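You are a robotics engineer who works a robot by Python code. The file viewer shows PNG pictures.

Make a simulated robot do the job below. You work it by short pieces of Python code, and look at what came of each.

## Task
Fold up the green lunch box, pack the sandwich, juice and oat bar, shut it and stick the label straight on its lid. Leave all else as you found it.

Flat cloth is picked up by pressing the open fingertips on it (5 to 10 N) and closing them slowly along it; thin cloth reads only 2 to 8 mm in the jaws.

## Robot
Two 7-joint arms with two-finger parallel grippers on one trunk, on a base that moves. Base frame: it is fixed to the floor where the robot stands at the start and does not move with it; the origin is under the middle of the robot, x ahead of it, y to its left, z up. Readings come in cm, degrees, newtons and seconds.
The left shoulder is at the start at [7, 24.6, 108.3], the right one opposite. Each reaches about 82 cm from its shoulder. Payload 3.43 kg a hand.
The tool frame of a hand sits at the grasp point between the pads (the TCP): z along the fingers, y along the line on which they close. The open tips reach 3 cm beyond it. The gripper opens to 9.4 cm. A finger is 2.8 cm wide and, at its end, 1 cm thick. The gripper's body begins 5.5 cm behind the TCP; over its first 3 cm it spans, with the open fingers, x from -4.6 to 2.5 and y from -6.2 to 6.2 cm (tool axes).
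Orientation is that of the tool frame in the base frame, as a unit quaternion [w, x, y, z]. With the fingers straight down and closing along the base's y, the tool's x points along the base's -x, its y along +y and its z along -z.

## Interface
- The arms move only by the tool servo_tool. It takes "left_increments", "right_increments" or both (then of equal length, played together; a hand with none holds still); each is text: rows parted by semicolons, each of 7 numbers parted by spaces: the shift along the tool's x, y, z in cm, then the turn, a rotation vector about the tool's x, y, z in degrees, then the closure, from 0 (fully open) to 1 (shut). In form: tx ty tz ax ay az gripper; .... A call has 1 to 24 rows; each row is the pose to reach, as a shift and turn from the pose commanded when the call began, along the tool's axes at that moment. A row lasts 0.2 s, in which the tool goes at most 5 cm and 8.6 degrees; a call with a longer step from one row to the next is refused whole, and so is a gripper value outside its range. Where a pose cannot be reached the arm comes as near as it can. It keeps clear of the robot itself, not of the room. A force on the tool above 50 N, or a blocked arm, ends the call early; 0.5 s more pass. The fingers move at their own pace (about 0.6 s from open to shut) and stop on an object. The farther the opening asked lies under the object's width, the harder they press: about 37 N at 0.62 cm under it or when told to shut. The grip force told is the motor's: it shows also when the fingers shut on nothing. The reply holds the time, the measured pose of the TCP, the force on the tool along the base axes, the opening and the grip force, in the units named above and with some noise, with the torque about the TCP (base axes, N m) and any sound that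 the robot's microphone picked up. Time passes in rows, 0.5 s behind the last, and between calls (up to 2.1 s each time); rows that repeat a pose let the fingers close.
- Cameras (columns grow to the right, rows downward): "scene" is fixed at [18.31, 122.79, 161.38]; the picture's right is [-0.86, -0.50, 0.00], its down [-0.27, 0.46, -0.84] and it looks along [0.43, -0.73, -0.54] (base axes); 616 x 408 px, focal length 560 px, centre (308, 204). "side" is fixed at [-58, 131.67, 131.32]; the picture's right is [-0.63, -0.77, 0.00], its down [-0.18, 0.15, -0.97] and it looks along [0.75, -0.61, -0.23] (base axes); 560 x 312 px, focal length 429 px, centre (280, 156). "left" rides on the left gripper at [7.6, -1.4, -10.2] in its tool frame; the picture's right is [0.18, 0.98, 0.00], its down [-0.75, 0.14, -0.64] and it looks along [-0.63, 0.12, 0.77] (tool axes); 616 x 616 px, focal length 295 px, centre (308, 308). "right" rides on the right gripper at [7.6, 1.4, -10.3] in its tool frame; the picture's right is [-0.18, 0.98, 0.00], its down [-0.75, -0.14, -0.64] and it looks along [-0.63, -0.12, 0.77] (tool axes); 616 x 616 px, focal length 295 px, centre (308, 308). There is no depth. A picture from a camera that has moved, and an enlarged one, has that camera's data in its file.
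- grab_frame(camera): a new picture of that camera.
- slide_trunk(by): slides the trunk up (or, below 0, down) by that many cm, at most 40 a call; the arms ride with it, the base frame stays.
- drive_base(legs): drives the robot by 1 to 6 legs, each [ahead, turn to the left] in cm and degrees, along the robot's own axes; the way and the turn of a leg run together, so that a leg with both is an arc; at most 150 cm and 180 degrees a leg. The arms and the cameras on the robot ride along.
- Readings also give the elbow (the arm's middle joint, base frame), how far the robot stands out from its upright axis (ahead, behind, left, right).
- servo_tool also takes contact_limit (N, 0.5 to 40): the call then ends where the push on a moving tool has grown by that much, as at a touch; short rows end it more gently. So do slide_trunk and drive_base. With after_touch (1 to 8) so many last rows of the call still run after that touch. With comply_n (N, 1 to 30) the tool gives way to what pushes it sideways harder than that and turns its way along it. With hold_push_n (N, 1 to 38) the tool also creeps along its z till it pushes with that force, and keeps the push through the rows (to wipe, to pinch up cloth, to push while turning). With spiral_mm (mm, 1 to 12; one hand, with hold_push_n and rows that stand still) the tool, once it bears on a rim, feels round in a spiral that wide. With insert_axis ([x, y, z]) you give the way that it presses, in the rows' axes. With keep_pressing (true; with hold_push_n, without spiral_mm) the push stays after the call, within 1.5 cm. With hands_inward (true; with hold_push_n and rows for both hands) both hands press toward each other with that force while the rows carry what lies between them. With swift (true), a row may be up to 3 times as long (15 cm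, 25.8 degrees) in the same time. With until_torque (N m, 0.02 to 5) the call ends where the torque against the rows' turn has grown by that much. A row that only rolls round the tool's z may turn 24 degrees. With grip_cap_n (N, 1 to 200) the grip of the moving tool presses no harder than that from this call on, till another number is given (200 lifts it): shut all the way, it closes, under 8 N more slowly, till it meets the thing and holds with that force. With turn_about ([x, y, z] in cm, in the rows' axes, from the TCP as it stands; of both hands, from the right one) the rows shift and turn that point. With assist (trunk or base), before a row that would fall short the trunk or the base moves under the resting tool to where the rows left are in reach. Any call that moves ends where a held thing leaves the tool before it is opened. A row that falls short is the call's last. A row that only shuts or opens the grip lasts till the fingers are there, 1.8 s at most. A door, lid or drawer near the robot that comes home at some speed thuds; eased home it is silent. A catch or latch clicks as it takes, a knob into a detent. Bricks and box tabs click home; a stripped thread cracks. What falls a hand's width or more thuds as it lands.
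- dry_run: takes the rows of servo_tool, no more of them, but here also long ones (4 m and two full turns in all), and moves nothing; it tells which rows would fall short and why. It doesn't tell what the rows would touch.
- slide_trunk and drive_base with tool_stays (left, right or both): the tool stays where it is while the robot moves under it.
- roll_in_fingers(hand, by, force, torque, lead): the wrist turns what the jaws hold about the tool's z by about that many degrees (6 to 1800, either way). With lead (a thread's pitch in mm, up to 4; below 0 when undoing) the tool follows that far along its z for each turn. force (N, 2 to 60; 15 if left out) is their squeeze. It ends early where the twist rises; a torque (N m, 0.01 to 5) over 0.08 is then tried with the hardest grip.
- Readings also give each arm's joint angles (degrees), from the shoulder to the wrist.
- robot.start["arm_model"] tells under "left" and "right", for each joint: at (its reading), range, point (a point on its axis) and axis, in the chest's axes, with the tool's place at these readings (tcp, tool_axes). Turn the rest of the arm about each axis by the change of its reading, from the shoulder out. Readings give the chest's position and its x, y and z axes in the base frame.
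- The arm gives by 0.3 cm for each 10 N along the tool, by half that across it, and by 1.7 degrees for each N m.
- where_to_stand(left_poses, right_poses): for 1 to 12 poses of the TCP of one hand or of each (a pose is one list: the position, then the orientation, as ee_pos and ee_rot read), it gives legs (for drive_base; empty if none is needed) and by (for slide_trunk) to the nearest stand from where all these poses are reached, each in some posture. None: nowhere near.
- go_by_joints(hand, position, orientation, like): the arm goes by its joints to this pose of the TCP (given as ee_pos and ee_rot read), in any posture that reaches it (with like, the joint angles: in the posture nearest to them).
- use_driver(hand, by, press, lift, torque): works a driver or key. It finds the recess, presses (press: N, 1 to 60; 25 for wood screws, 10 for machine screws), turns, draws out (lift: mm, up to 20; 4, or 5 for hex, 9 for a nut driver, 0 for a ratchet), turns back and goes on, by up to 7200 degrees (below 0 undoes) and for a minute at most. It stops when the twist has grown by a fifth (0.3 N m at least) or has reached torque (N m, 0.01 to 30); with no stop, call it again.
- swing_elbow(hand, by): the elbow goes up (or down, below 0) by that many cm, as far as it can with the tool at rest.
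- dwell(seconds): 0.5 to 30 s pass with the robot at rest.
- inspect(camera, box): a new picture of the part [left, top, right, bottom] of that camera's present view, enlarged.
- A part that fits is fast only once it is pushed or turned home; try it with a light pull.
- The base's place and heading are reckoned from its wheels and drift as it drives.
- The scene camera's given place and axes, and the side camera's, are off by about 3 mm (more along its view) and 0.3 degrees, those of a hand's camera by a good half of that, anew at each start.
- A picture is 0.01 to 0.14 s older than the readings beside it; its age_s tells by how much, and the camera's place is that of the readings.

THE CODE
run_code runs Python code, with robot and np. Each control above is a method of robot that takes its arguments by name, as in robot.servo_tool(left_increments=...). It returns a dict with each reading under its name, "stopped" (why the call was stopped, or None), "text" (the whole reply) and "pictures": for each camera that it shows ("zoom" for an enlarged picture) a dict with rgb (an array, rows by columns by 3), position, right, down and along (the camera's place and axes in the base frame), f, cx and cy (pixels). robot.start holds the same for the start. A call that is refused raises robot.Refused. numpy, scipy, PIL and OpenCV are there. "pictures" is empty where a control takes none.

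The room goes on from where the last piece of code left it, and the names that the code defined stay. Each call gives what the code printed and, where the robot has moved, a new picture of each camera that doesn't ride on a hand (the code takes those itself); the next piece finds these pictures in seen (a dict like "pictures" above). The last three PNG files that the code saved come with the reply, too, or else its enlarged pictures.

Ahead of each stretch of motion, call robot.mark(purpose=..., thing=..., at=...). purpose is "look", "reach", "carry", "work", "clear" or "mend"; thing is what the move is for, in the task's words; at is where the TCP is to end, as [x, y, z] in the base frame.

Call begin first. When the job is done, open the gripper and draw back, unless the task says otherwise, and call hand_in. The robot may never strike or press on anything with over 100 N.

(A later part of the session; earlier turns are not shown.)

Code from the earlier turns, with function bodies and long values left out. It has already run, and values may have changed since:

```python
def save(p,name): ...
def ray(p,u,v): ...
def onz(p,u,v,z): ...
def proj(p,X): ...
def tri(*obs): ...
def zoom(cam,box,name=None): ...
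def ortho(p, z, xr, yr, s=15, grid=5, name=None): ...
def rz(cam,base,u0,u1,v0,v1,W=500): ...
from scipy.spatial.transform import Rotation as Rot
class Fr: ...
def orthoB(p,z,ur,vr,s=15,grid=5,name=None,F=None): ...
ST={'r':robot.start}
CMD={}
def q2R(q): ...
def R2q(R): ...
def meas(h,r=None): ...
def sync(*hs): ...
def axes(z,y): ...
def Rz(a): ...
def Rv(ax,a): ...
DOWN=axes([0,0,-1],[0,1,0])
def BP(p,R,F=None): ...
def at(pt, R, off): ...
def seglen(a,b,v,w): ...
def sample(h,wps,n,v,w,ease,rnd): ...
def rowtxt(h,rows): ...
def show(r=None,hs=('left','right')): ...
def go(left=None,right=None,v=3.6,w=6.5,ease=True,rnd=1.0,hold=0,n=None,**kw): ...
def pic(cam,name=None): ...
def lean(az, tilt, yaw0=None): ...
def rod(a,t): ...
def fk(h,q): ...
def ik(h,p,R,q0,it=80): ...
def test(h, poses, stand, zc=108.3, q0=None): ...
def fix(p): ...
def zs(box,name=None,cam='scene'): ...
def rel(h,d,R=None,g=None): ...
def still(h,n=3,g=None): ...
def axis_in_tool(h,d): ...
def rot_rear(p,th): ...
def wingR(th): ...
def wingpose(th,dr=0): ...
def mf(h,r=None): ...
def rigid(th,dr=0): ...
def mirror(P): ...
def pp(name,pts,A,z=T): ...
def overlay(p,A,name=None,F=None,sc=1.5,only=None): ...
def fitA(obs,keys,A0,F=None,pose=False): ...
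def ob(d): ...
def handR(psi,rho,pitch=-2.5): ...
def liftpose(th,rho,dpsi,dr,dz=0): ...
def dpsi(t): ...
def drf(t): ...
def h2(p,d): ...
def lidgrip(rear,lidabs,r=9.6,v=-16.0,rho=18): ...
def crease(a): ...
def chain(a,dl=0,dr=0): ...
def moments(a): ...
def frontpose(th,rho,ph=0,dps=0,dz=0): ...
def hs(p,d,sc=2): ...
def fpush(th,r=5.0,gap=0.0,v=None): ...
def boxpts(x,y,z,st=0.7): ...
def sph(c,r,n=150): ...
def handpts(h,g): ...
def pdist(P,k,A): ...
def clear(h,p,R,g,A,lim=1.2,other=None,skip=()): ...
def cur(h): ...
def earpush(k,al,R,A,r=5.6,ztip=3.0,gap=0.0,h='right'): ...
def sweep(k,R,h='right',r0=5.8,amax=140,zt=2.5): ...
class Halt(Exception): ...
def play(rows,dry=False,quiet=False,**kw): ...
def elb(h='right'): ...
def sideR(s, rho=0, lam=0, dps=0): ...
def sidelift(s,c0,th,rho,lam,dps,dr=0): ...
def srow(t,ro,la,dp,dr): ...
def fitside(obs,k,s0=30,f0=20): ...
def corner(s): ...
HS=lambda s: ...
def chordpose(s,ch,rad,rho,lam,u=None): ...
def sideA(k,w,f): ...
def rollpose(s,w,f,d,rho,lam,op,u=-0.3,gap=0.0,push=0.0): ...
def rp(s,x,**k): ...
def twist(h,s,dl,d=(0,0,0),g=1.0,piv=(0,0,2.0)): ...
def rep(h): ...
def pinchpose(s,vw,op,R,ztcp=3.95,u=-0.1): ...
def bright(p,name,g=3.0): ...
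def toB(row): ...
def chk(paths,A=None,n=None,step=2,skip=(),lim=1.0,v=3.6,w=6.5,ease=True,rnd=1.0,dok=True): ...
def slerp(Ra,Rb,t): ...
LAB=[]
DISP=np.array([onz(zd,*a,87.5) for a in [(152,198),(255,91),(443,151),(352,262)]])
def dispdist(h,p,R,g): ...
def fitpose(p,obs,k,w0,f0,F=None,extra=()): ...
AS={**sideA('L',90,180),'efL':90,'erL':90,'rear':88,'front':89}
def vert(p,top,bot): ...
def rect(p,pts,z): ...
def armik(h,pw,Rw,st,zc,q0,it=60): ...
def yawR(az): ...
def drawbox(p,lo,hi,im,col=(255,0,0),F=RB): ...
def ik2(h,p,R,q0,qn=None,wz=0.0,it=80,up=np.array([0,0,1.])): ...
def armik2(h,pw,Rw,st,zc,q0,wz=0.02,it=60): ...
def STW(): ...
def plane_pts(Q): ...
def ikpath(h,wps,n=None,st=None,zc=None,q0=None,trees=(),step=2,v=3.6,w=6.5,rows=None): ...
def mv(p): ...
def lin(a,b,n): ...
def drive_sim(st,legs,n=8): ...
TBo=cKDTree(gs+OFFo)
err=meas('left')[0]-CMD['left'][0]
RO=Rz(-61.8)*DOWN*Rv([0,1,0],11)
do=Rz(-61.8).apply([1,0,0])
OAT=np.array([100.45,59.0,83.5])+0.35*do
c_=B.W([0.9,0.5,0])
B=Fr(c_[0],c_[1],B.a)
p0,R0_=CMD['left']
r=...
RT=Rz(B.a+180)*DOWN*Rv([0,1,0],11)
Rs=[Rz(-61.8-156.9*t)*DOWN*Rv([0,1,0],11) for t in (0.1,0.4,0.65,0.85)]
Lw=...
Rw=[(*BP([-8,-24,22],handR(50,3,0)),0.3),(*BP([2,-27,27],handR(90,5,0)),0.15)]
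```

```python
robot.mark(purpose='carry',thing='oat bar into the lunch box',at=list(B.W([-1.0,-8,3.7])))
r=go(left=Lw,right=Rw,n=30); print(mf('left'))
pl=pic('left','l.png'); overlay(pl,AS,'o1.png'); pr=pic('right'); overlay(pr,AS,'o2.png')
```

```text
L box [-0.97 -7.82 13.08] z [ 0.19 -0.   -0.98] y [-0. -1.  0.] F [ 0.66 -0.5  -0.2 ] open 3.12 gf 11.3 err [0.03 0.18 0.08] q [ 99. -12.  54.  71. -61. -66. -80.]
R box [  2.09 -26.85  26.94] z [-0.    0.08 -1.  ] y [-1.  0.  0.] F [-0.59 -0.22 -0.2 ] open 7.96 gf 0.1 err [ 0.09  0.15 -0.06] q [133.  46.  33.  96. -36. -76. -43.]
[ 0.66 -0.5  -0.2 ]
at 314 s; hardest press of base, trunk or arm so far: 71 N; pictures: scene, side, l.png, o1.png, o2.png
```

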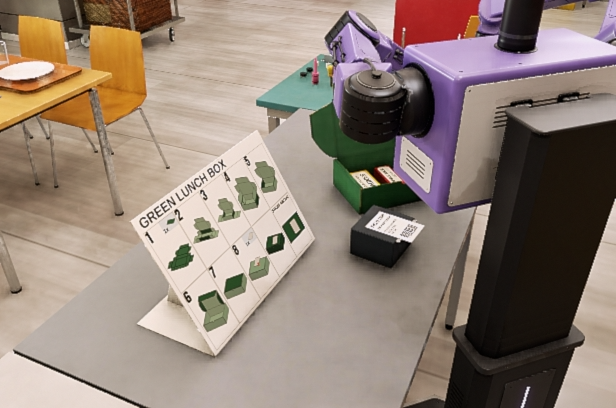

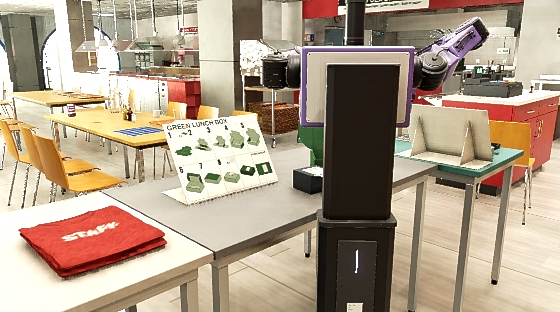

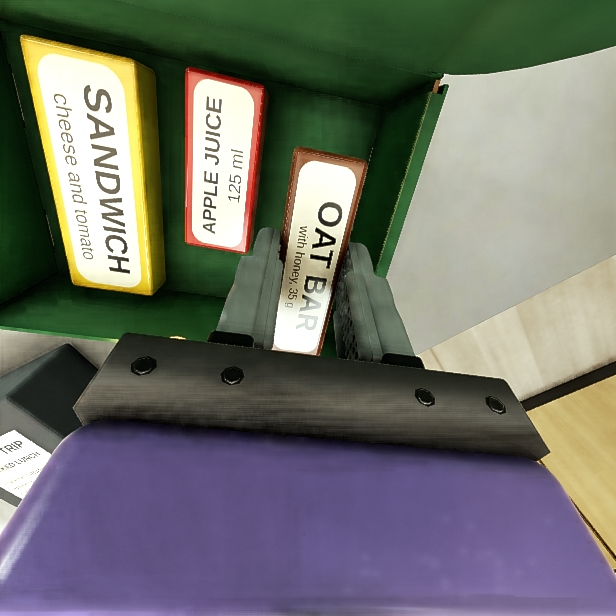

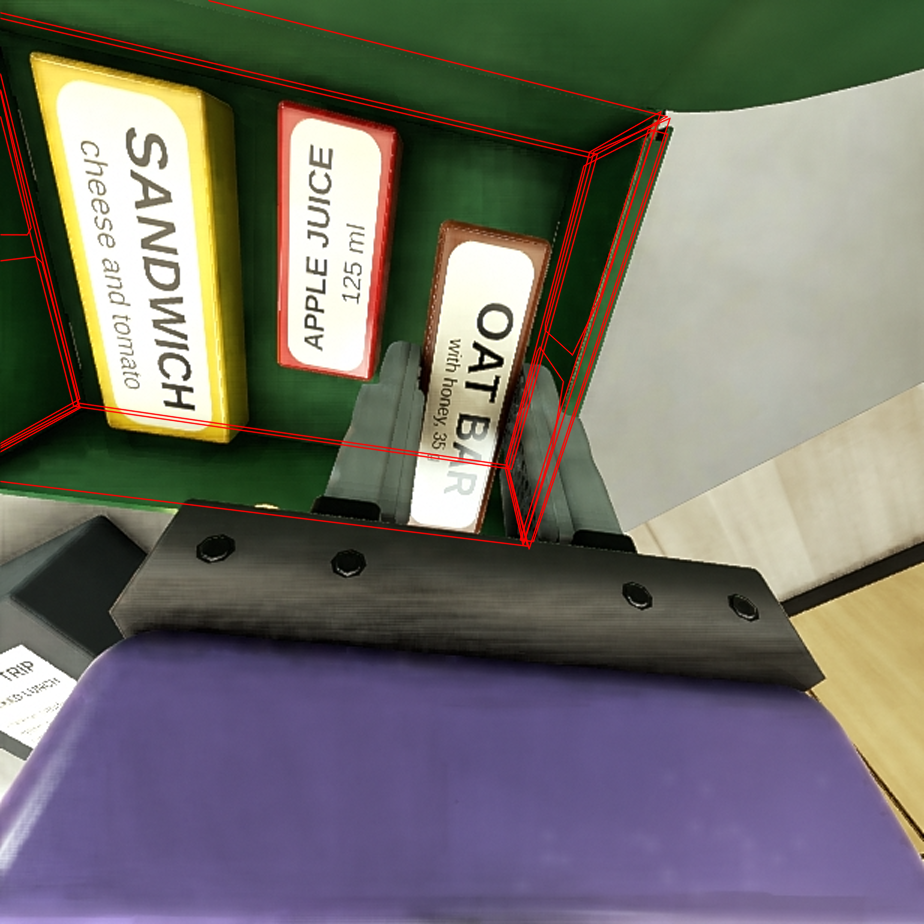

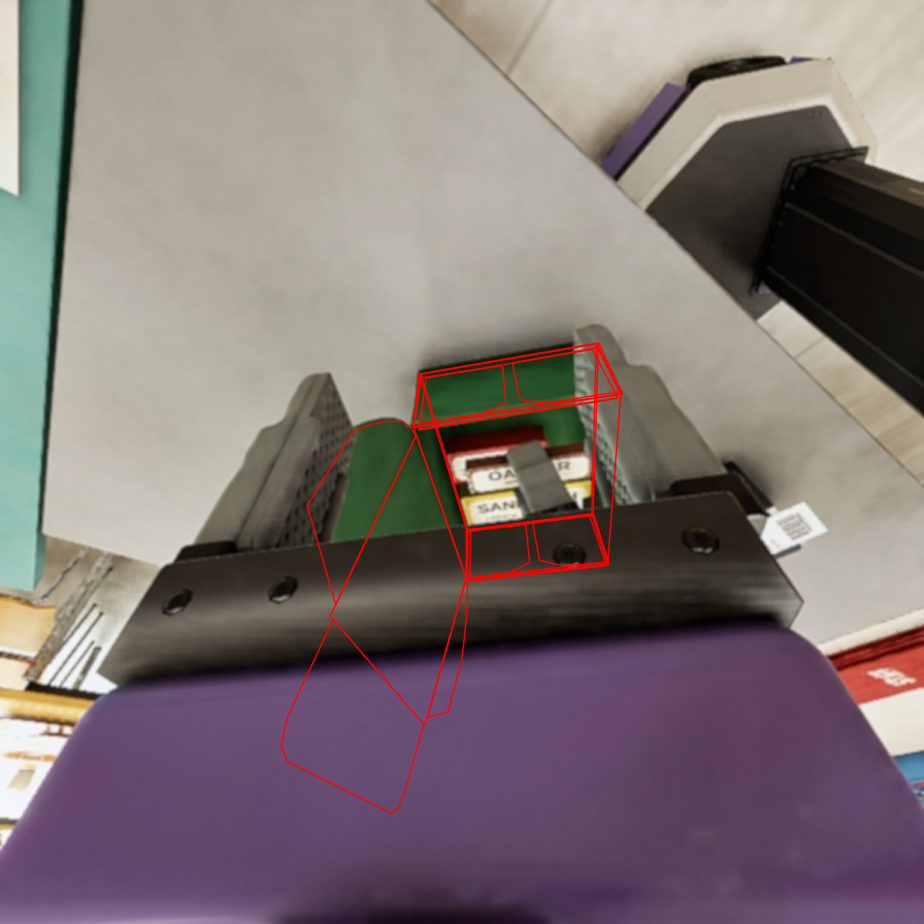

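```python
print('juice edge',B.B(onz(pl,268,92,80.3)),B.B(onz(pl,252,250,80.3)),'wall',B.B(onz(pl,446,86,88.05)),B.B(onz(pl,386,276,88.05)))
r=go(left=[(B.W([-0.8,-8.1,4.9]),RT,1)],n=5,quiet=True); print(mf('left'),B.B(meas('left')[0]))
r=go(left=[(B.W([-0.8,-8.1,3.45]),RT,1)],n=3,ease=False,contact_limit=3.5); rep('left')
pl=pic('left','l.png')
```

```text
juice edge [ 7.34 -4.01  0.3 ] [-3.7  -3.95  0.3 ] wall [  8.22 -12.71   8.05] [ -1.28 -12.87   8.05]
[ 0.48 -0.12 -0.1 ] [-0.66 -8.    5.12]
L box [-0.71 -7.98  3.68] z [ 0.19  0.   -0.98] y [-0. -1. -0.] F [-0.22  0.59  0.9 ] open 3.12 gf 11.0 err [0. 0. 0.] q [ 84. -18.  48.  57. -67. -60. -84.]
STOPPED stopped in row 3 (left hand): the force on the tool changed by as much as was asked; the commanded pose now lies on the row's line, as far along as the tool got
open 3.12 gf 11.0 M [0.02, 0.0, -0.02] F [-0.22  0.59  0.9 ] lean 0.1 []
at 318 s; hardest press of base, trunk or arm so far: 71 N; pictures: scene, side, l.png
```

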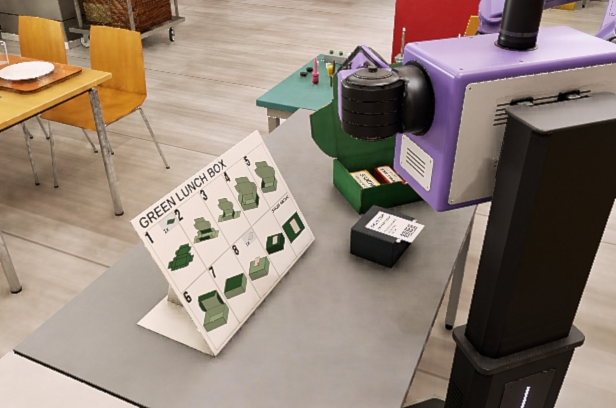

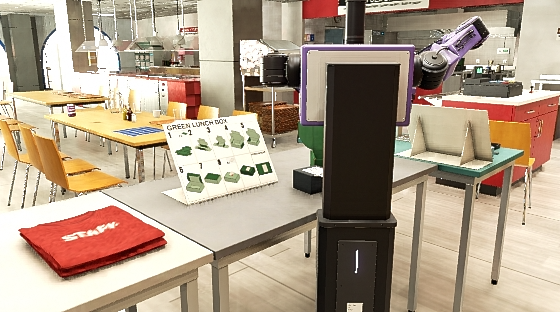

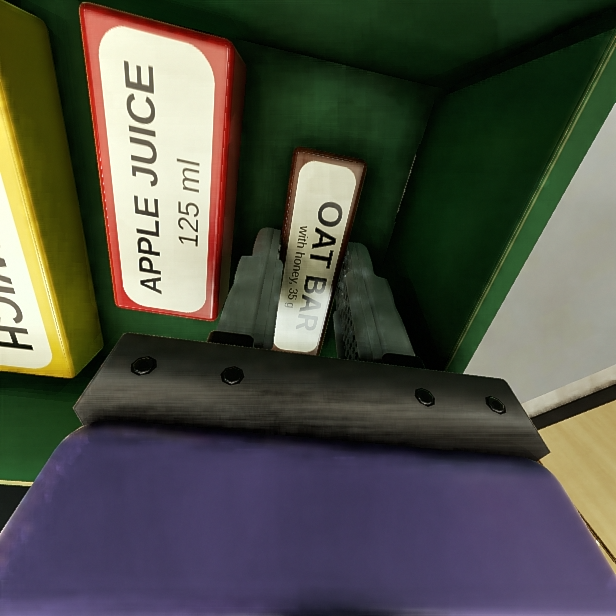

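```python
HL=np.array([8.55,0,7.95])
def lidax(al): a=np.radians(al); return np.array([-np.cos(a),0,np.sin(a)]),np.array([-np.sin(a),0,-np.cos(a)])
def wingpose(s,al,th,r=14.0,w=5.1,tilt=4):
    d,n=lidax(al); t=np.radians(th); ew=s*np.cos(t)*np.array([0,1,0])+np.sin(t)*n
    c,sn=np.cos(np.radians(tilt)),np.sin(np.radians(tilt)); z=-(c*d+sn*ew); x=c*ew-sn*d
    return HL+r*d+[0,s*11.75,0]+w*ew, Rot.from_matrix(np.c_[x,np.cross(z,x),z])
def lidA(al,th=0,tk=0): return {**AS,'rear':89,'lid':180-al-89,'wL':th,'wR':th,'tuck':tk}
OD=np.array([1.4,0.6,0]); DISP=DISP+OD; LAB0=[x.copy() for x in LAB]; LAB=[x+OD for x in LAB]
SEQ=[(95,0),(94,30),(92,60),(90,85),(88,95),(75,95),(60,94),(50,93),(40,93)]
for s_,h in ((1,'left'),(-1,'right')):
    for al,th in SEQ:
        p,R=wingpose(s_,al,th); print(h,al,th,p.round(1),clear(h,p,R,0.96,lidA(al,th),lim=1.5,skip=('wL','wR'),other=(*wingpose(-s_,al,th),0.96)),'disp %.1f'%dispdist(h,p,R,0.96))
pL,RL,_=cur('left'); WLp=wingpose(1,95,0,r=19.5,w=5.5); WRp=wingpose(-1,95,0,r=19.5,w=5.5)
Lw=[(*BP(pL+[-0.5,0,9.5],RL),0.55),(*BP([-1,8,22],slerp(RL,WLp[1],0.6)),0.35),(*BP(WLp[0]+[-3,1.5,1],WLp[1]),0.15),(*BP(*WLp),0.15)]
Rw=[(*BP(WRp[0]+[-1,-2,0.5],WRp[1]),0.15),(*BP(*WRp),0.15)]
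n=chk({'left':Lw,'right':Rw},step=3,lim=3,dok=False,A=lidA(106))
for s_,h,W_ in ((1,'left',Lw),(-1,'right',Rw)):
    print(h); ikpath(h,W_+[(*BP(*wingpose(s_,al,th)),1) for al,th in SEQ],trees=[TBo],step=4)
```

```text
left 95 0 [ 9.8 16.8 21.9] body-tuck 1.3, hands 24.5 disp 26.8
left 94 30 [ 7.  16.2 22.1] body-tuck 1.2, hands 22.5 disp 24.1
left 92 60 [ 4.6 14.3 22.1] body-tuck 1.0, hands 15.8 disp 22.0
left 90 85 [ 3.5 12.2 22. ] body-tuck 0.8, hands 11.7 disp 21.4
left 88 95 [ 3.  11.3 21.8] body-tuck 0.6, hands 9.7 disp 20.8
left 75 95 [ 0.  11.3 20.2] body-tuck 0.6, hands 9.7 disp 18.0
left 60 94 [-2.9 11.4 17.5] body-tuck 0.7, hands 10.0 disp 12.6
left 50 93 [-4.4 11.5 15.4] body-tuck 0.7, hands 10.3 disp 7.8
left 40 93 [-5.4 11.5 13. ] body-tuck 0.7, hands 10.3 disp 3.0
right 95 0 [  9.8 -16.8  21.9] body-tuck 1.3, hands 24.5 disp 39.3
right 94 30 [  7.  -16.2  22.1] body-tuck 1.2, hands 22.5 disp 37.3
right 92 60 [  4.6 -14.3  22.1] body-tuck 1.0, hands 15.8 disp 34.5
right 90 85 [  3.5 -12.2  22. ] body-tuck 0.8, hands 11.7 disp 32.1
right 88 95 [  3.  -11.3  21.8] body-tuck 0.6, hands 9.7 disp 31.3
right 75 95 [  0.  -11.3  20.2] body-tuck 0.6, hands 9.7 disp 26.4
right 60 94 [ -2.9 -11.4  17.5] body-tuck 0.7, hands 10.0 disp 20.8
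right 50 93 [ -4.4 -11.5  15.4] body-tuck 0.7, hands 10.3 disp 17.6
right 40 93 [ -5.4 -11.5  13. ] body-tuck 0.7, hands 10.3 disp 15.3
0 l [-0.8 -8.   6. ] g0.89 fing-base 2.5, fing-efR 2.4, fing-erR 2.4, fing-sR 2.6, fing-tR 2.0, fing-iR 2.0, fing-table 2.8, body-sR 2.8, body-tR 2.8, body-iR 2.8, hands 11.2 
0 r [  2.3 -26.7  27. ] g0.15 hands 11.2 
3 l [-1.2 -6.8 13.5] g0.54 hands 9.8 
3 r [  3.6 -25.3  27.2] g0.15 hands 9.8 
6 l [-1.1 -0.8 17.2] g0.46 hands 13.5 
6 r [  5.2 -23.6  27.4] g0.15 hands 13.5 
9 l [-1.   6.  20.9] g0.37 hands 18.5 
9 r [  7.  -21.6  27.6] g0.15 hands 18.5 
12 l [ 2.5 12.6 24.7] g0.27 hands 22.9 
12 r [  8.6 -19.7  27.6] g0.15 hands 22.9 
15 l [ 6.8 17.5 27.6] g0.17 fing-wL 2.7, hands 26.4 
15 r [  9.8 -18.1  27.6] g0.15 fing-wR 3.0, hands 26.4 
17 l [10.2 17.2 27.4] g0.15 fing-wL 2.7, hands 25.3 
17 r [ 10.2 -17.2  27.4] g0.15 fing-wR 2.7, hands 25.3 
left
0 [ 62.8 -10.8  85.9] e0.0/0.0 mg7(j2) q [ 87. -16.  51.  59. -68. -63. -83.] el [ 68.  19. 122.] arm/hand ['28.3/33.3']
4 [63.6 -9.3 94.1] e0.0/0.0 mg15(j2) q [ 97.  -8.  59.  73. -64. -71. -73.] el [ 71.  21. 128.] arm/hand ['28.8/34.0']
8 [67.9 -4.1 97.8] e0.0/0.0 mg27(j2) q [105.   4.  58.  86. -57. -73. -54.] el [ 75.  25. 132.] arm/hand ['28.4/28.9']
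12 [ 73.3   1.6 102.2] e0.0/0.0 mg40(j2) q [113.  17.  55.  94. -47. -75. -38.] el [ 78.  31. 136.] arm/hand ['27.8/22.0']
16 [ 83.7   4.4 107.3] e0.0/0.0 mg48(j2) q [117.  25.  51.  82. -31. -84. -29.] el [ 79.  36. 137.] arm/hand ['26.9/17.1']
20 [ 85.8   2.3 102. ] e0.0/0.0 mg43(j2) q [110.  20.  48.  72. -31. -78. -21.] el [ 79.  32. 133.] arm/hand ['23.8/15.3']
24 [ 83.    3.1 102.1] e0.0/0.0 mg41(j2) q [118.  18.  40.  83. -31. -66.  11.] el [ 78.  33. 137.] arm/hand ['25.5/15.9']
28 [ 80.1   2.8 102. ] e0.0/0.0 mg33(j2) q [125.  10.  33.  90. -29. -56.  41.] el [ 75.  31. 140.] arm/hand ['27.9/19.3']
32 [ 77.4   2.3 101.4] e0.0/0.0 mg23(j2) q [132.   0.  27.  97. -30. -42.  67.] el [ 71.  28. 143.] arm/hand ['30.1/20.1']
36 [73.8  5.2 98. ] e4.6/16.6 mg0(j2) q [149. -23.  15. 120. -19.  10.  61.] el [ 58.  24. 147.] arm/hand ['27.2/17.7']
40 [71.7  7.  94. ] e0.0/0.0 mg5(j2) q [125. -18.  25. 124.  19.  66. -26.] el [ 65.  21. 139.] arm/hand ['27.4/15.4']
41 [71.4  7.2 93. ] e0.0/0.0 mg5(j2) q [119. -18.  25. 123.  14.  76. -29.] el [ 66.  20. 137.] arm/hand ['27.0/14.9']
right
0 [ 55.3 -27.1 107.2] e0.0/0.0 mg41(j1) q [129.  42.  35.  91. -33. -77. -44.] el [ 25. -20. 138.] arm/hand ['68.5/58.2']
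4 [ 64.9 -25.2 106.2] e0.0/0.0 mg46(j2) q [115.  23.  42.  67. -21. -85. -43.] el [ 35. -17. 136.] arm/hand ['62.2/52.4']
8 [ 64.5 -23.1 102. ] e0.0/0.0 mg44(j2) q [116.  21.  37.  74. -24. -72. -27.] el [ 35. -17. 136.] arm/hand ['59.3/49.7']
12 [ 63.4 -20.4 102.1] e0.0/0.0 mg41(j2) q [124.  18.  28.  86. -24. -60.   2.] el [ 35. -15. 140.] arm/hand ['56.9/46.4']
16 [ 63.4 -17.5 102. ] e0.0/0.0 mg32(j2) q [131.   9.  21.  93. -20. -49.  31.] el [ 37. -11. 143.] arm/hand ['53.7/43.8']
20 [ 61.7 -14.3 100.3] e0.0/0.0 mg17(j2) q [140.  -6.  13. 111. -27. -17.  50.] el [ 40.  -4. 146.] arm/hand ['50.5/40.3']
24 [ 58.3 -11.7  96.1] e0.0/0.0 mg1(j2) q [137. -22.  11. 128.   4.  39.   3.] el [ 45.   2. 143.] arm/hand ['48.2/37.9']
27 [ 57.  -10.7  93. ] e0.0/0.0 mg8(j2) q [121. -15.  13. 128.  -2.  74. -19.] el [ 46.  -4. 138.] arm/hand ['46.4/36.4']
at 318 s; hardest press of base, trunk or arm so far: 71 N; pictures: none, as the robot has not moved
```

```python
def elbow_to(h,pw,Rw,q,zt,st,zc):
    C_=Rz(st[2]); o=np.array([st[0],st[1],zc]); p=C_.inv().apply(pw-o); R=C_.inv()*Rw
    q,e,a,pts=ik2(h,p,R,q,it=40)
    for k in range(60):
        dz=zt-(pts[3][2]+zc)
        if abs(dz)<0.5: break
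        q,e,a,pts=ik2(h,p,R,q,wz=np.sign(dz)*0.004,it=14)
    return q
st,zc=STW()
qL0=np.array([115,24,50,78,-30,-82,-28.]); qR0=np.array([115,23,42,67,-21,-85,-43.])
def seqrows(s_,seq,m=3):
    out=[]
    for (a0,t0),(a1,t1) in zip(seq,seq[1:]):
        for t in np.arange(1,m+1)/m: out.append((*BP(*wingpose(s_,a0+(a1-a0)*t,t0+(t1-t0)*t)),1))
    return out
for zc_,zt in ((125.5,126),(125.5,120),(115,122),(115,116)):
    for s_,h,q0_ in ((1,'left',qL0),(-1,'right',qR0)):
        q=elbow_to(h,*BP(*wingpose(s_,95,0)),q0_,zt,st,zc_); print('==',zc_,zt,h,q.round())
        ikpath(h,None,st=st,zc=zc_,q0=q,trees=[TBo],rows=seqrows(s_,SEQ),step=6)
```

```text
== 125.5 126 left [ 92.  26.  78.  68. -48. -98. -18.]
0 [ 85.8   2.4 102. ] e0.0/0.0 mg51(j2) q [ 94.  28.  75.  73. -48. -95.  -7.] el [ 81.  35. 127.] arm/hand ['19.0/15.1']
6 [ 80.2   2.9 102.1] e0.0/0.0 mg51(j2) q [106.  28.  63.  90. -54. -81.  60.] el [ 81.  36. 131.] arm/hand ['22.6/19.3']
12 [ 77.    2.5 101.3] e0.0/0.0 mg45(j4) q [112.  24.  55.  99. -64. -70.  96.] el [ 80.  34. 134.] arm/hand ['25.1/20.0']
18 [72.9  5.9 96.9] e0.0/0.0 mg21(j4) q [ 113.   20.   45.  123. -114.  -72.  145.] el [ 79.  33. 134.] arm/hand ['24.2/17.0']
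23 [71.4  7.2 93. ] e0.0/0.0 mg9(j7) q [  92.   23.   47.  123. -134. -100.  163.] el [ 81.  33. 124.] arm/hand ['17.8/14.9']
== 125.5 126 right [ 93.  31.  77.  66. -47. -99. -28.]
0 [ 64.8 -23.7 102. ] e0.0/0.0 mg56(j2) q [ 95.  33.  75.  71. -47. -96. -17.] el [ 32. -20. 127.] arm/hand ['59.8/50.7']
6 [ 63.1 -18.4 102.1] e0.0/0.0 mg52(j4) q [106.  37.  62.  92. -55. -82.  50.] el [ 30. -21. 131.] arm/hand ['54.8/44.6']
12 [ 62.9 -15.2 101.3] e0.0/0.0 mg41(j4) q [112.  35.  55. 103. -67. -71.  87.] el [ 30. -20. 133.] arm/hand ['51.2/41.1']
18 [ 58.6 -11.9  96.9] e0.0/0.0 mg17(j4) q [ 109.   41.   45.  127. -124.  -70.  129.] el [ 28. -21. 131.] arm/hand ['48.6/38.3']
23 [ 57.  -10.7  93. ] e0.0/0.0 mg12(j5) q [  91.   42.   45.  129. -152.  -88.  149.] el [ 28. -22. 124.] arm/hand ['46.4/36.4']
== 125.5 120 left [  78.   26.  102.   68.  -59. -114.  -10.]
0 [ 85.8   2.4 102. ] e0.0/0.0 mg47(j3) q [  79.   29.  100.   73.  -59. -111.    1.] el [ 81.  36. 121.] arm/hand ['14.5/15.1']
6 [ 80.2   2.9 102.1] e0.0/0.0 mg54(j4) q [  86.   33.   87.   90.  -64. -100.   69.] el [ 82.  37. 124.] arm/hand ['17.3/19.3']
12 [ 77.    2.5 101.3] e0.0/0.0 mg45(j4) q [ 90.  32.  81.  99. -73. -93. 104.] el [ 82.  37. 125.] arm/hand ['18.8/20.0']
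18 [72.9  5.9 96.9] e0.0/0.0 mg21(j4) q [  86.   36.   70.  123. -117.  -93.  133.] el [ 82.  39. 123.] arm/hand ['16.5/17.0']
23 [71.4  7.2 93. ] e0.0/0.0 mg21(j4) q [  75.   34.   63.  123. -142. -104.  148.] el [ 81.  39. 117.] arm/hand ['13.1/14.9']
== 125.5 120 right [  77.   31.  103.   66.  -58. -115.  -20.]
0 [ 64.8 -23.7 102. ] e0.0/0.0 mg46(j3) q [  78.   34.  101.   71.  -58. -112.   -8.] el [ 32. -20. 121.] arm/hand ['59.8/50.7']
6 [ 63.1 -18.4 102.1] e0.0/0.0 mg52(j4) q [  85.   41.   89.   92.  -64. -100.   59.] el [ 29. -22. 124.] arm/hand ['54.8/44.6']
12 [ 62.9 -15.2 101.3] e0.0/0.0 mg41(j4) q [ 89.  42.  83. 103. -74. -93.  93.] el [ 28. -22. 125.] arm/hand ['51.2/41.1']
18 [ 58.6 -11.9  96.9] e0.0/0.0 mg17(j4) q [  80.   53.   75.  127. -124.  -84.  116.] el [ 23. -22. 121.] arm/hand ['48.6/38.3']
23 [ 57.  -10.7  93. ] e0.0/0.0 mg7(j5) q [  70.   52.   67.  129. -157.  -88.  133.] el [ 22. -21. 118.] arm/hand ['46.4/36.4']
== 115 122 left [ 107.   25.   71.   68.  -32. -105.  -16.]
0 [ 85.8   2.4 102. ] e0.0/0.0 mg50(j2) q [ 110.   27.   69.   72.  -32. -102.   -5.] el [ 80.  35. 123.] arm/hand ['17.3/15.1']
6 [ 80.2   2.9 102.1] e0.0/0.0 mg46(j1) q [124.  25.  55.  90. -35. -85.  56.] el [ 78.  36. 129.] arm/hand ['22.2/19.3']
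12 [ 77.    2.5 101.3] e0.0/0.0 mg38(j1) q [132.  20.  49. 100. -42. -71.  87.] el [ 75.  36. 132.] arm/hand ['25.5/20.0']
18 [72.9  5.9 96.9] e0.0/0.0 mg16(j4) q [143.  12.  39. 128. -95. -52. 136.] el [ 71.  35. 136.] arm/hand ['27.6/17.0']
23 [71.4  7.2 93. ] e0.0/0.0 mg3(j7) q [ 127.   12.   41.  135. -116.  -85.  169.] el [ 75.  31. 130.] arm/hand ['24.3/14.9']
== 115 122 right [ 108.   30.   68.   66.  -31. -107.  -26.]
0 [ 64.8 -23.7 102. ] e0.0/0.0 mg55(j2) q [ 111.   32.   66.   71.  -31. -103.  -15.] el [ 32. -19. 123.] arm/hand ['59.8/50.7']
6 [ 63.1 -18.4 102.1] e0.0/0.0 mg45(j1) q [125.  33.  52.  91. -36. -85.  46.] el [ 29. -18. 128.] arm/hand ['54.8/44.6']
12 [ 62.9 -15.2 101.3] e0.0/0.0 mg36(j1) q [134.  30.  45. 103. -45. -71.  78.] el [ 29. -16. 132.] arm/hand ['51.2/41.1']
18 [ 58.6 -11.9  96.9] e0.0/0.0 mg11(j4) q [ 141.   33.   35.  133. -104.  -56.  123.] el [ 26. -16. 133.] arm/hand ['48.6/38.3']
23 [ 57.  -10.7  93. ] e0.0/0.0 mg3(j4) q [ 123.   37.   36.  141. -134.  -82.  152.] el [ 28. -20. 126.] arm/hand ['46.4/36.4']
== 115 116 left [  92.   27.   97.   68.  -43. -123.   -4.]
0 [ 85.8   2.4 102. ] e0.0/0.0 mg45(j6) q [  94.   29.   94.   72.  -43. -119.    7.] el [ 81.  35. 117.] arm/hand ['12.3/15.1']
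6 [ 80.2   2.9 102.1] e0.0/0.0 mg54(j4) q [ 105.   32.   80.   90.  -46. -103.   69.] el [ 81.  37. 121.] arm/hand ['16.5/19.3']
12 [ 77.    2.5 101.3] e0.0/0.0 mg44(j4) q [112.  31.  73. 100. -54. -93. 101.] el [ 80.  37. 124.] arm/hand ['19.0/20.0']
18 [72.9  5.9 96.9] e0.0/0.0 mg16(j4) q [114.  34.  63. 128. -96. -86. 132.] el [ 81.  39. 124.] arm/hand ['18.4/17.0']
23 [71.4  7.2 93. ] e0.0/0.0 mg9(j4) q [ 104.   30.   57.  135. -119. -103.  155.] el [ 81.  37. 120.] arm/hand ['14.9/14.9']
== 115 116 right [  93.   32.   96.   66.  -42. -124.  -13.]
0 [ 64.8 -23.7 102. ] e0.0/0.0 mg44(j6) q [  94.   34.   93.   71.  -42. -120.   -3.] el [ 32. -20. 117.] arm/hand ['59.8/50.7']
6 [ 63.1 -18.4 102.1] e0.0/0.0 mg53(j4) q [ 106.   40.   79.   91.  -46. -104.   60.] el [ 29. -21. 121.] arm/hand ['54.8/44.6']
12 [ 62.9 -15.2 101.3] e0.0/0.0 mg41(j4) q [111.  41.  73. 103. -56. -94.  92.] el [ 28. -21. 123.] arm/hand ['51.2/41.1']
18 [ 58.6 -11.9  96.9] e0.0/0.0 mg11(j4) q [ 109.   53.   66.  133. -103.  -84.  116.] el [ 22. -22. 120.] arm/hand ['48.6/38.3']
23 [ 57.  -10.7  93. ] e0.0/0.0 mg3(j4) q [  98.   53.   58.  141. -136.  -91.  134.] el [ 22. -22. 116.] arm/hand ['46.4/36.4']
at 318 s; hardest press of base, trunk or arm so far: 71 N; pictures: none, as the robot has not moved
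```

```python
robot.mark(purpose='clear',thing='oat bar',at=list(Lw[0][0]))
r=play({'left':still('left',1,0.56)},quiet=True)
robot.mark(purpose='reach',thing='green lunch box: lid wings',at=list(B.W(wingpose(1,95,0)[0])))
r=go(left=Lw,right=Rw); print(r['left_elbow'],r['right_elbow'])
for h in ('left','right'):
    r=robot.swing_elbow(hand=h,by=round(126.5-ST['r'][h+'_elbow'][2],1)); ST['r']=r
show(); print(r['left_elbow'],r['right_elbow'],r['chest position'])
pl=pic('left','l.png'); overlay(pl,lidA(106),'o1.png'); pr=pic('right'); overlay(pr,lidA(106),'o2.png')
```

```text
L box [10.18 17.24 27.43] z [-0.09 -0.07 -0.99] y [ 1.   -0.   -0.09] F [0.31 0.25 1.  ] open 8.02 gf 0.1 err [-0.07 -0.01  0.05] q [117.  17.  43.  69. -19. -83. -34.]
R box [ 10.4  -17.1   27.25] z [-0.09  0.07 -0.99] y [-1.    0.    0.09] F [ 0.58  0.08 -0.3 ] open 7.96 gf 0.1 err [ 0.15  0.15 -0.13] q [116.  21.  41.  66. -18. -86. -42.]
[77.88, 31.71, 136.77] [35.75, -17.07, 136.33]
L box [10.2  17.29 27.42] z [-0.09 -0.07 -0.99] y [ 1.   -0.   -0.09] F [-0.36 -0.03  0.1 ] open 8.02 gf 0.1 err [-0.05  0.04  0.04] q [  93.   28.   87.   69.  -46. -109.  -12.]
R box [ 10.42 -17.09  27.29] z [-0.09  0.07 -0.99] y [-1.    0.    0.09] F [-0.2  -1.19 -0.4 ] open 7.96 gf 0.1 err [ 0.17  0.16 -0.09] q [  92.   32.   88.   66.  -46. -112.  -20.]
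[81.41, 34.59, 126.84] [33.26, -20.76, 126.37] [32.47, 29.59, 125.67]
at 326 s; hardest press of base, trunk or arm so far: 71 N; pictures: scene, side, l.png, o1.png, o2.png
```

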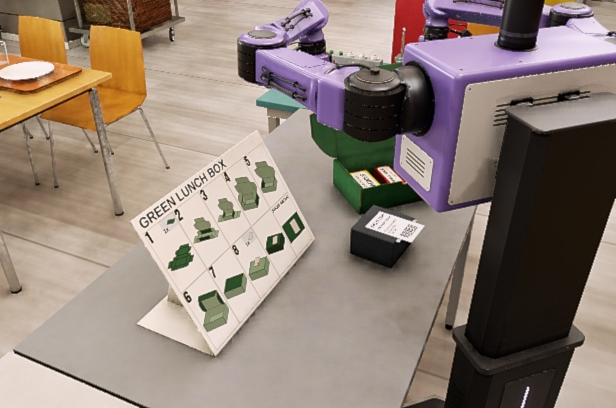

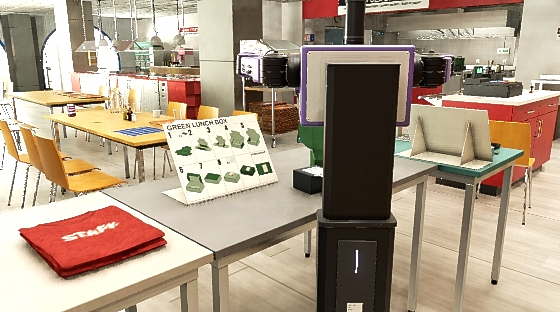

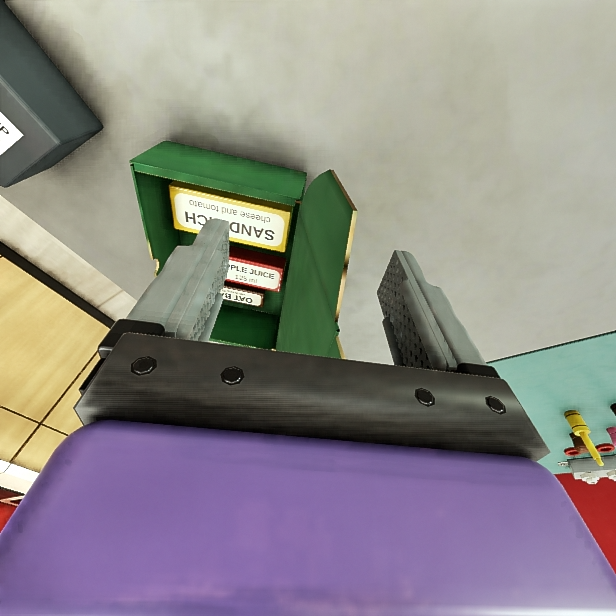

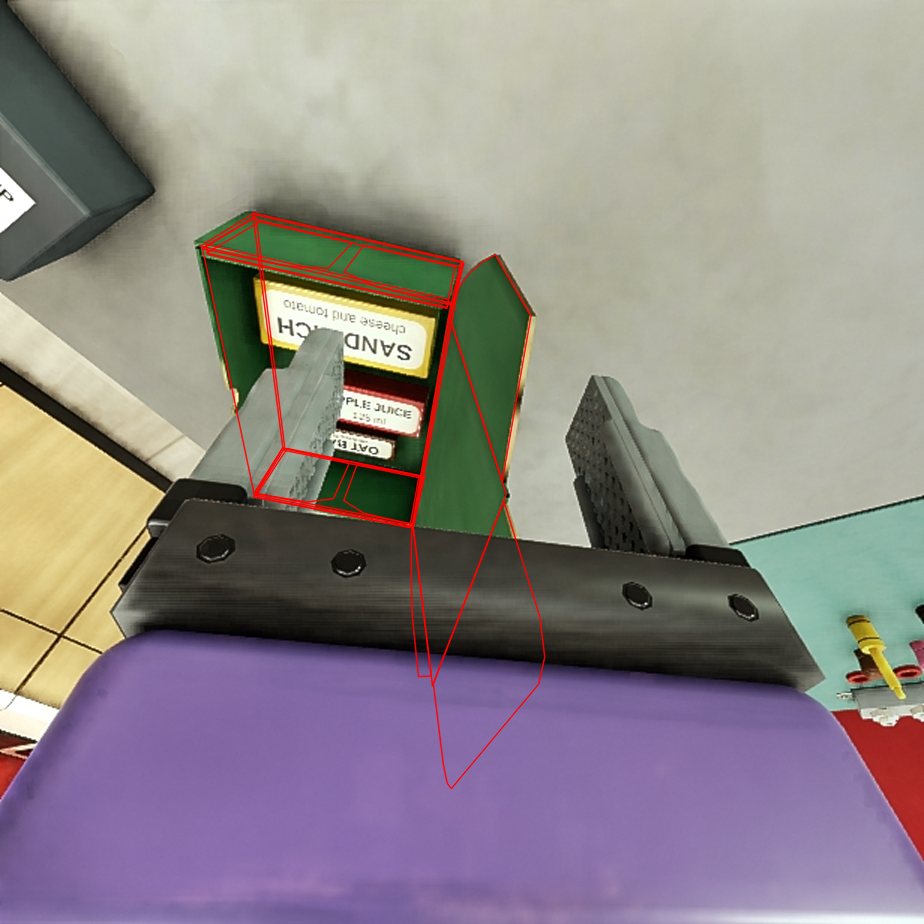

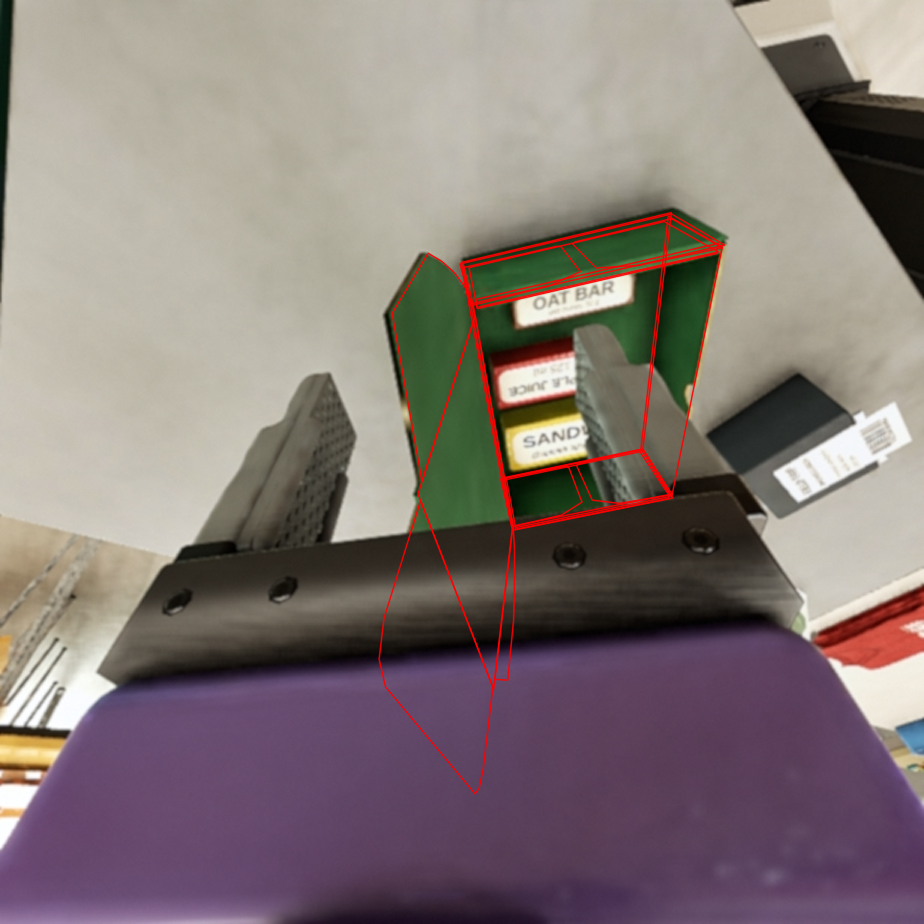

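```python
SEQ=[(95,0),(94,30),(92,60),(90,85),(88,95),(75,95),(60,94),(50,93),(43,93)]
r=play({'left':[(*BP(*wingpose(1,95,0)),1)]+seqrows(1,SEQ),'right':[(*BP(*wingpose(-1,95,0)),1)]+seqrows(-1,SEQ)},dry=True)
for s_,h in ((1,'left'),(-1,'right')): ikpath(h,None,trees=[TBo],rows=[(*BP(*wingpose(s_,95,0)),1)]+seqrows(s_,SEQ),step=6)
assert 'every row is in reach' in r['text']
W_=lambda s_: [(*BP(*wingpose(s_,97,0,r=15.5)),0.2),(*BP(*wingpose(s_,97,0)),0.35),(*BP(*wingpose(s_,96,0)),0.7),(*BP(*wingpose(s_,95,0)),0.92)]
r=go(left=W_(1),right=W_(-1),n=7,ease=False,rnd=0.3,quiet=True)
r=play({'left':still('left',2,1.0),'right':still('right',2,1.0)},grip_cap_n=16); rep('left'); rep('right')
pl=pic('left','l.png'); overlay(pl,lidA(95),'o1.png'); pr=pic('right'); overlay(pr,lidA(95),'o2.png')
```

```text
DRY 25 every row is in reach
0 [ 86.6   1.9 101.9] e0.0/0.0 mg50(j2) q [  87.   27.   86.   68.  -52. -103.  -15.] el [ 81.  34. 124.] arm/hand ['17.1/16.4']
6 [ 81.    3.1 102.1] e0.0/0.0 mg54(j2) q [ 97.  31.  73.  89. -57. -89.  54.] el [ 82.  37. 128.] arm/hand ['20.2/19.3']
12 [ 77.8   1.8 101.8] e0.0/0.0 mg50(j2) q [103.  27.  66.  94. -61. -83.  95.] el [ 81.  35. 131.] arm/hand ['22.8/20.6']
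18 [73.3  5.5 97.5] e0.0/0.0 mg23(j4) q [ 104.   29.   55.  121. -110.  -78.  135.] el [ 81.  36. 130.] arm/hand ['21.6/17.4']
24 [71.6  7.1 93.8] e0.0/0.0 mg17(j7) q [  88.   28.   53.  124. -133.  -99.  155.] el [ 81.  36. 123.] arm/hand ['16.8/15.3']
0 [ 65.5 -24.4 101.9] e0.0/0.0 mg55(j2) q [  86.   32.   87.   66.  -52. -105.  -24.] el [ 33. -20. 124.] arm/hand ['60.2/51.4']
6 [ 63.1 -19.2 102.1] e0.0/0.0 mg54(j4) q [ 95.  40.  76.  90. -58. -91.  44.] el [ 29. -21. 127.] arm/hand ['55.7/45.3']
12 [ 63.7 -15.8 101.8] e0.0/0.0 mg47(j4) q [101.  37.  69.  97. -64. -85.  86.] el [ 30. -21. 129.] arm/hand ['51.6/41.5']
18 [ 59.1 -12.2  97.5] e0.0/0.0 mg18(j4) q [  97.   48.   60.  126. -117.  -76.  118.] el [ 25. -22. 127.] arm/hand ['49.0/38.6']
24 [ 57.2 -10.9  93.8] e0.0/0.0 mg15(j5) q [  84.   48.   55.  129. -149.  -86.  138.] el [ 25. -22. 122.] arm/hand ['46.9/36.7']
L box [ 9.65 16.86 22.  ] z [-0.08 -0.07 -0.99] y [ 1.   -0.   -0.08] F [-0.86  1.87  2.6 ] open 0.62 gf 31.6 err [-0.12  0.01  0.1 ] q [  90.   28.   84.   69.  -50. -102.  -15.]
R box [  9.65 -16.7   22.59] z [-0.09  0.08 -0.99] y [-1.  -0.   0.1] F [ 0.47 -2.83 12.8 ] open 0.25 gf 14.2 err [-0.12  0.15  0.69] q [  90.   32.   84.   67.  -48. -105.  -24.]
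  >> left_mean force: [0.01, 0.52, 0.42]
  >> right_mean force: [-0.93, -1.02, 13.94]
open 0.62 gf 31.6 M [0.02, 0.03, -0.08] F [-0.32  0.41  0.42] lean -4.2 []
open 0.25 gf 14.2 M [0.45, 0.15, 0.01] F [-0.09 -1.38 13.94] lean 4.5 []
at 332 s; hardest press of base, trunk or arm so far: 71 N; pictures: scene, side, l.png, o1.png, o2.png
```

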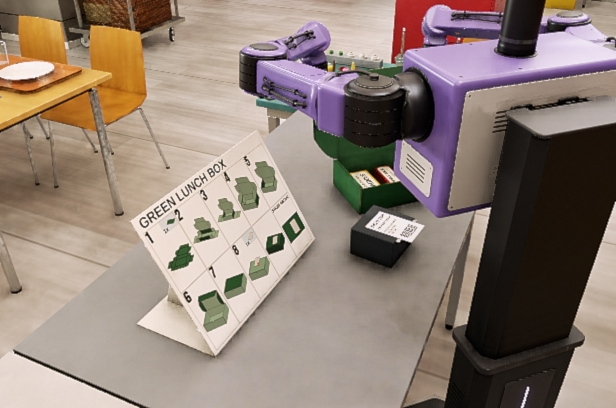

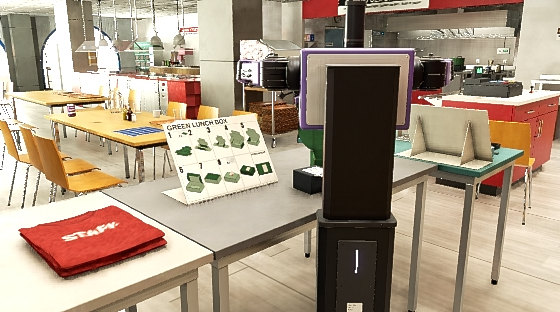

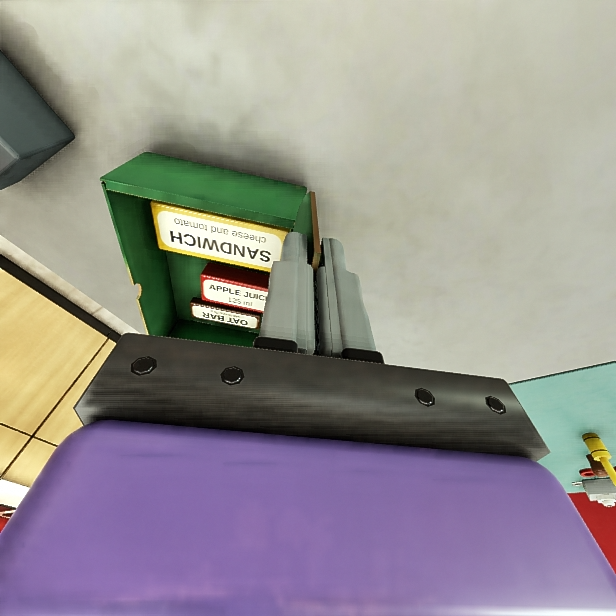

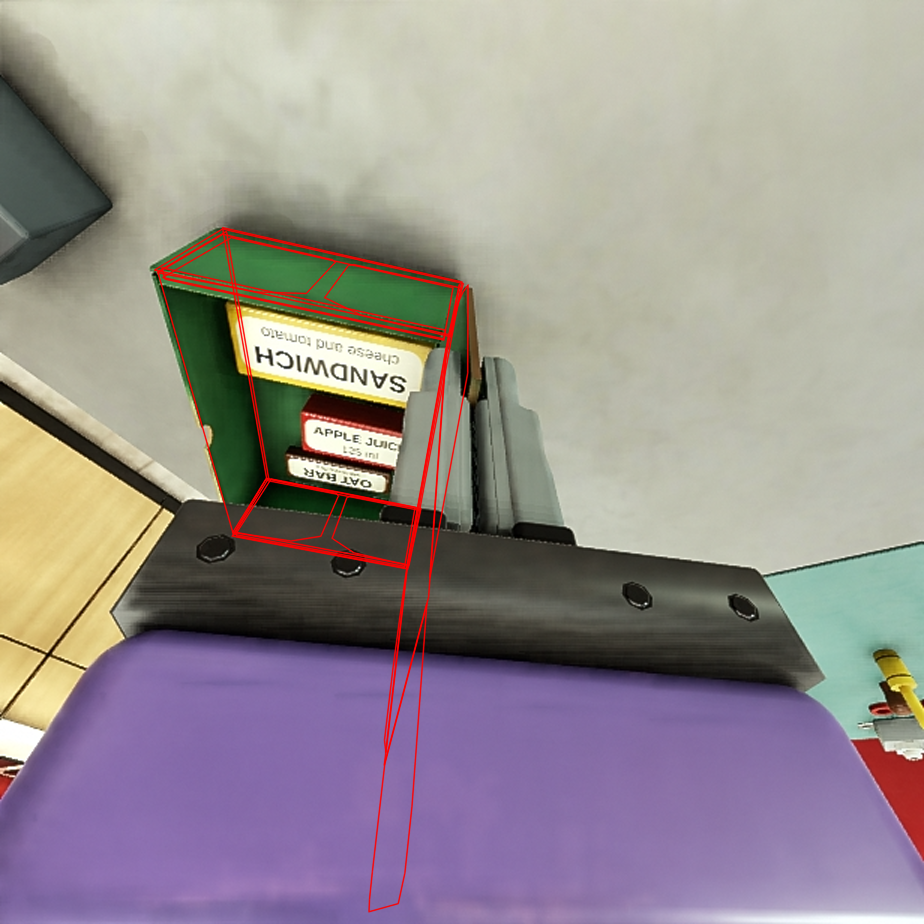

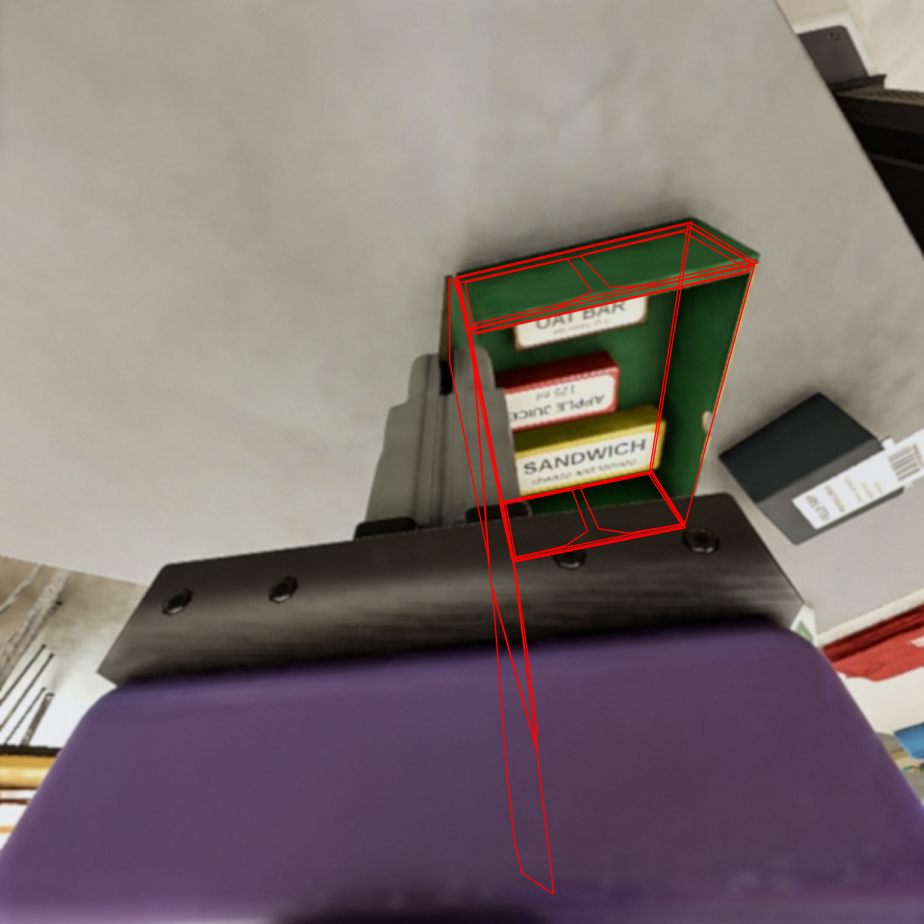

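```python
RR_={1:14.05,-1:14.62}
def seqrows(s_,seq,m=3):
    out=[]
    for (a0,t0),(a1,t1) in zip(seq,seq[1:]):
        for t in np.arange(1,m+1)/m: out.append((*BP(*wingpose(s_,a0+(a1-a0)*t,t0+(t1-t0)*t,r=RR_[s_])),1))
    return out
robot.mark(purpose='work',thing='green lunch box: fold lid wings in',at=list(B.W(wingpose(1,88,95)[0])))
S1=[(95,0),(94.5,15),(94,30),(93,45),(92,60)]
r=play({'left':seqrows(1,S1,2),'right':seqrows(-1,S1,2)}); rep('left'); rep('right')
pl=pic('left'); overlay(pl,lidA(92,60),'o1.png'); pr=pic('right'); overlay(pr,lidA(92,60),'o2.png')
```

```text
L box [ 4.74 14.4  22.36] z [ 0.03 -0.04 -1.  ] y [ 0.5   0.87 -0.02] F [-2.75  6.64  6.4 ] open 0.62 gf 32.6 err [0.11 0.1  0.21] q [ 99.  32.  72.  90. -57. -88.  54.]
R box [  4.7  -14.34  22.98] z [ 0.03  0.04 -1.  ] y [-0.5   0.87  0.02] F [ 0.28 -3.23  4.2 ] open 0.24 gf 14.4 err [ 0.05 -0.04  0.26] q [ 99.  40.  73.  91. -56. -91.  45.]
open 0.62 gf 32.6 M [-0.03, 0.01, 0.07] F [-2.75  6.64  6.4 ] lean -2.2 []
open 0.24 gf 14.4 M [0.08, -0.23, -0.01] F [ 0.28 -3.23  4.2 ] lean 2.1 []
at 334 s; hardest press of base, trunk or arm so far: 71 N; pictures: scene, side, o1.png, o2.png
```

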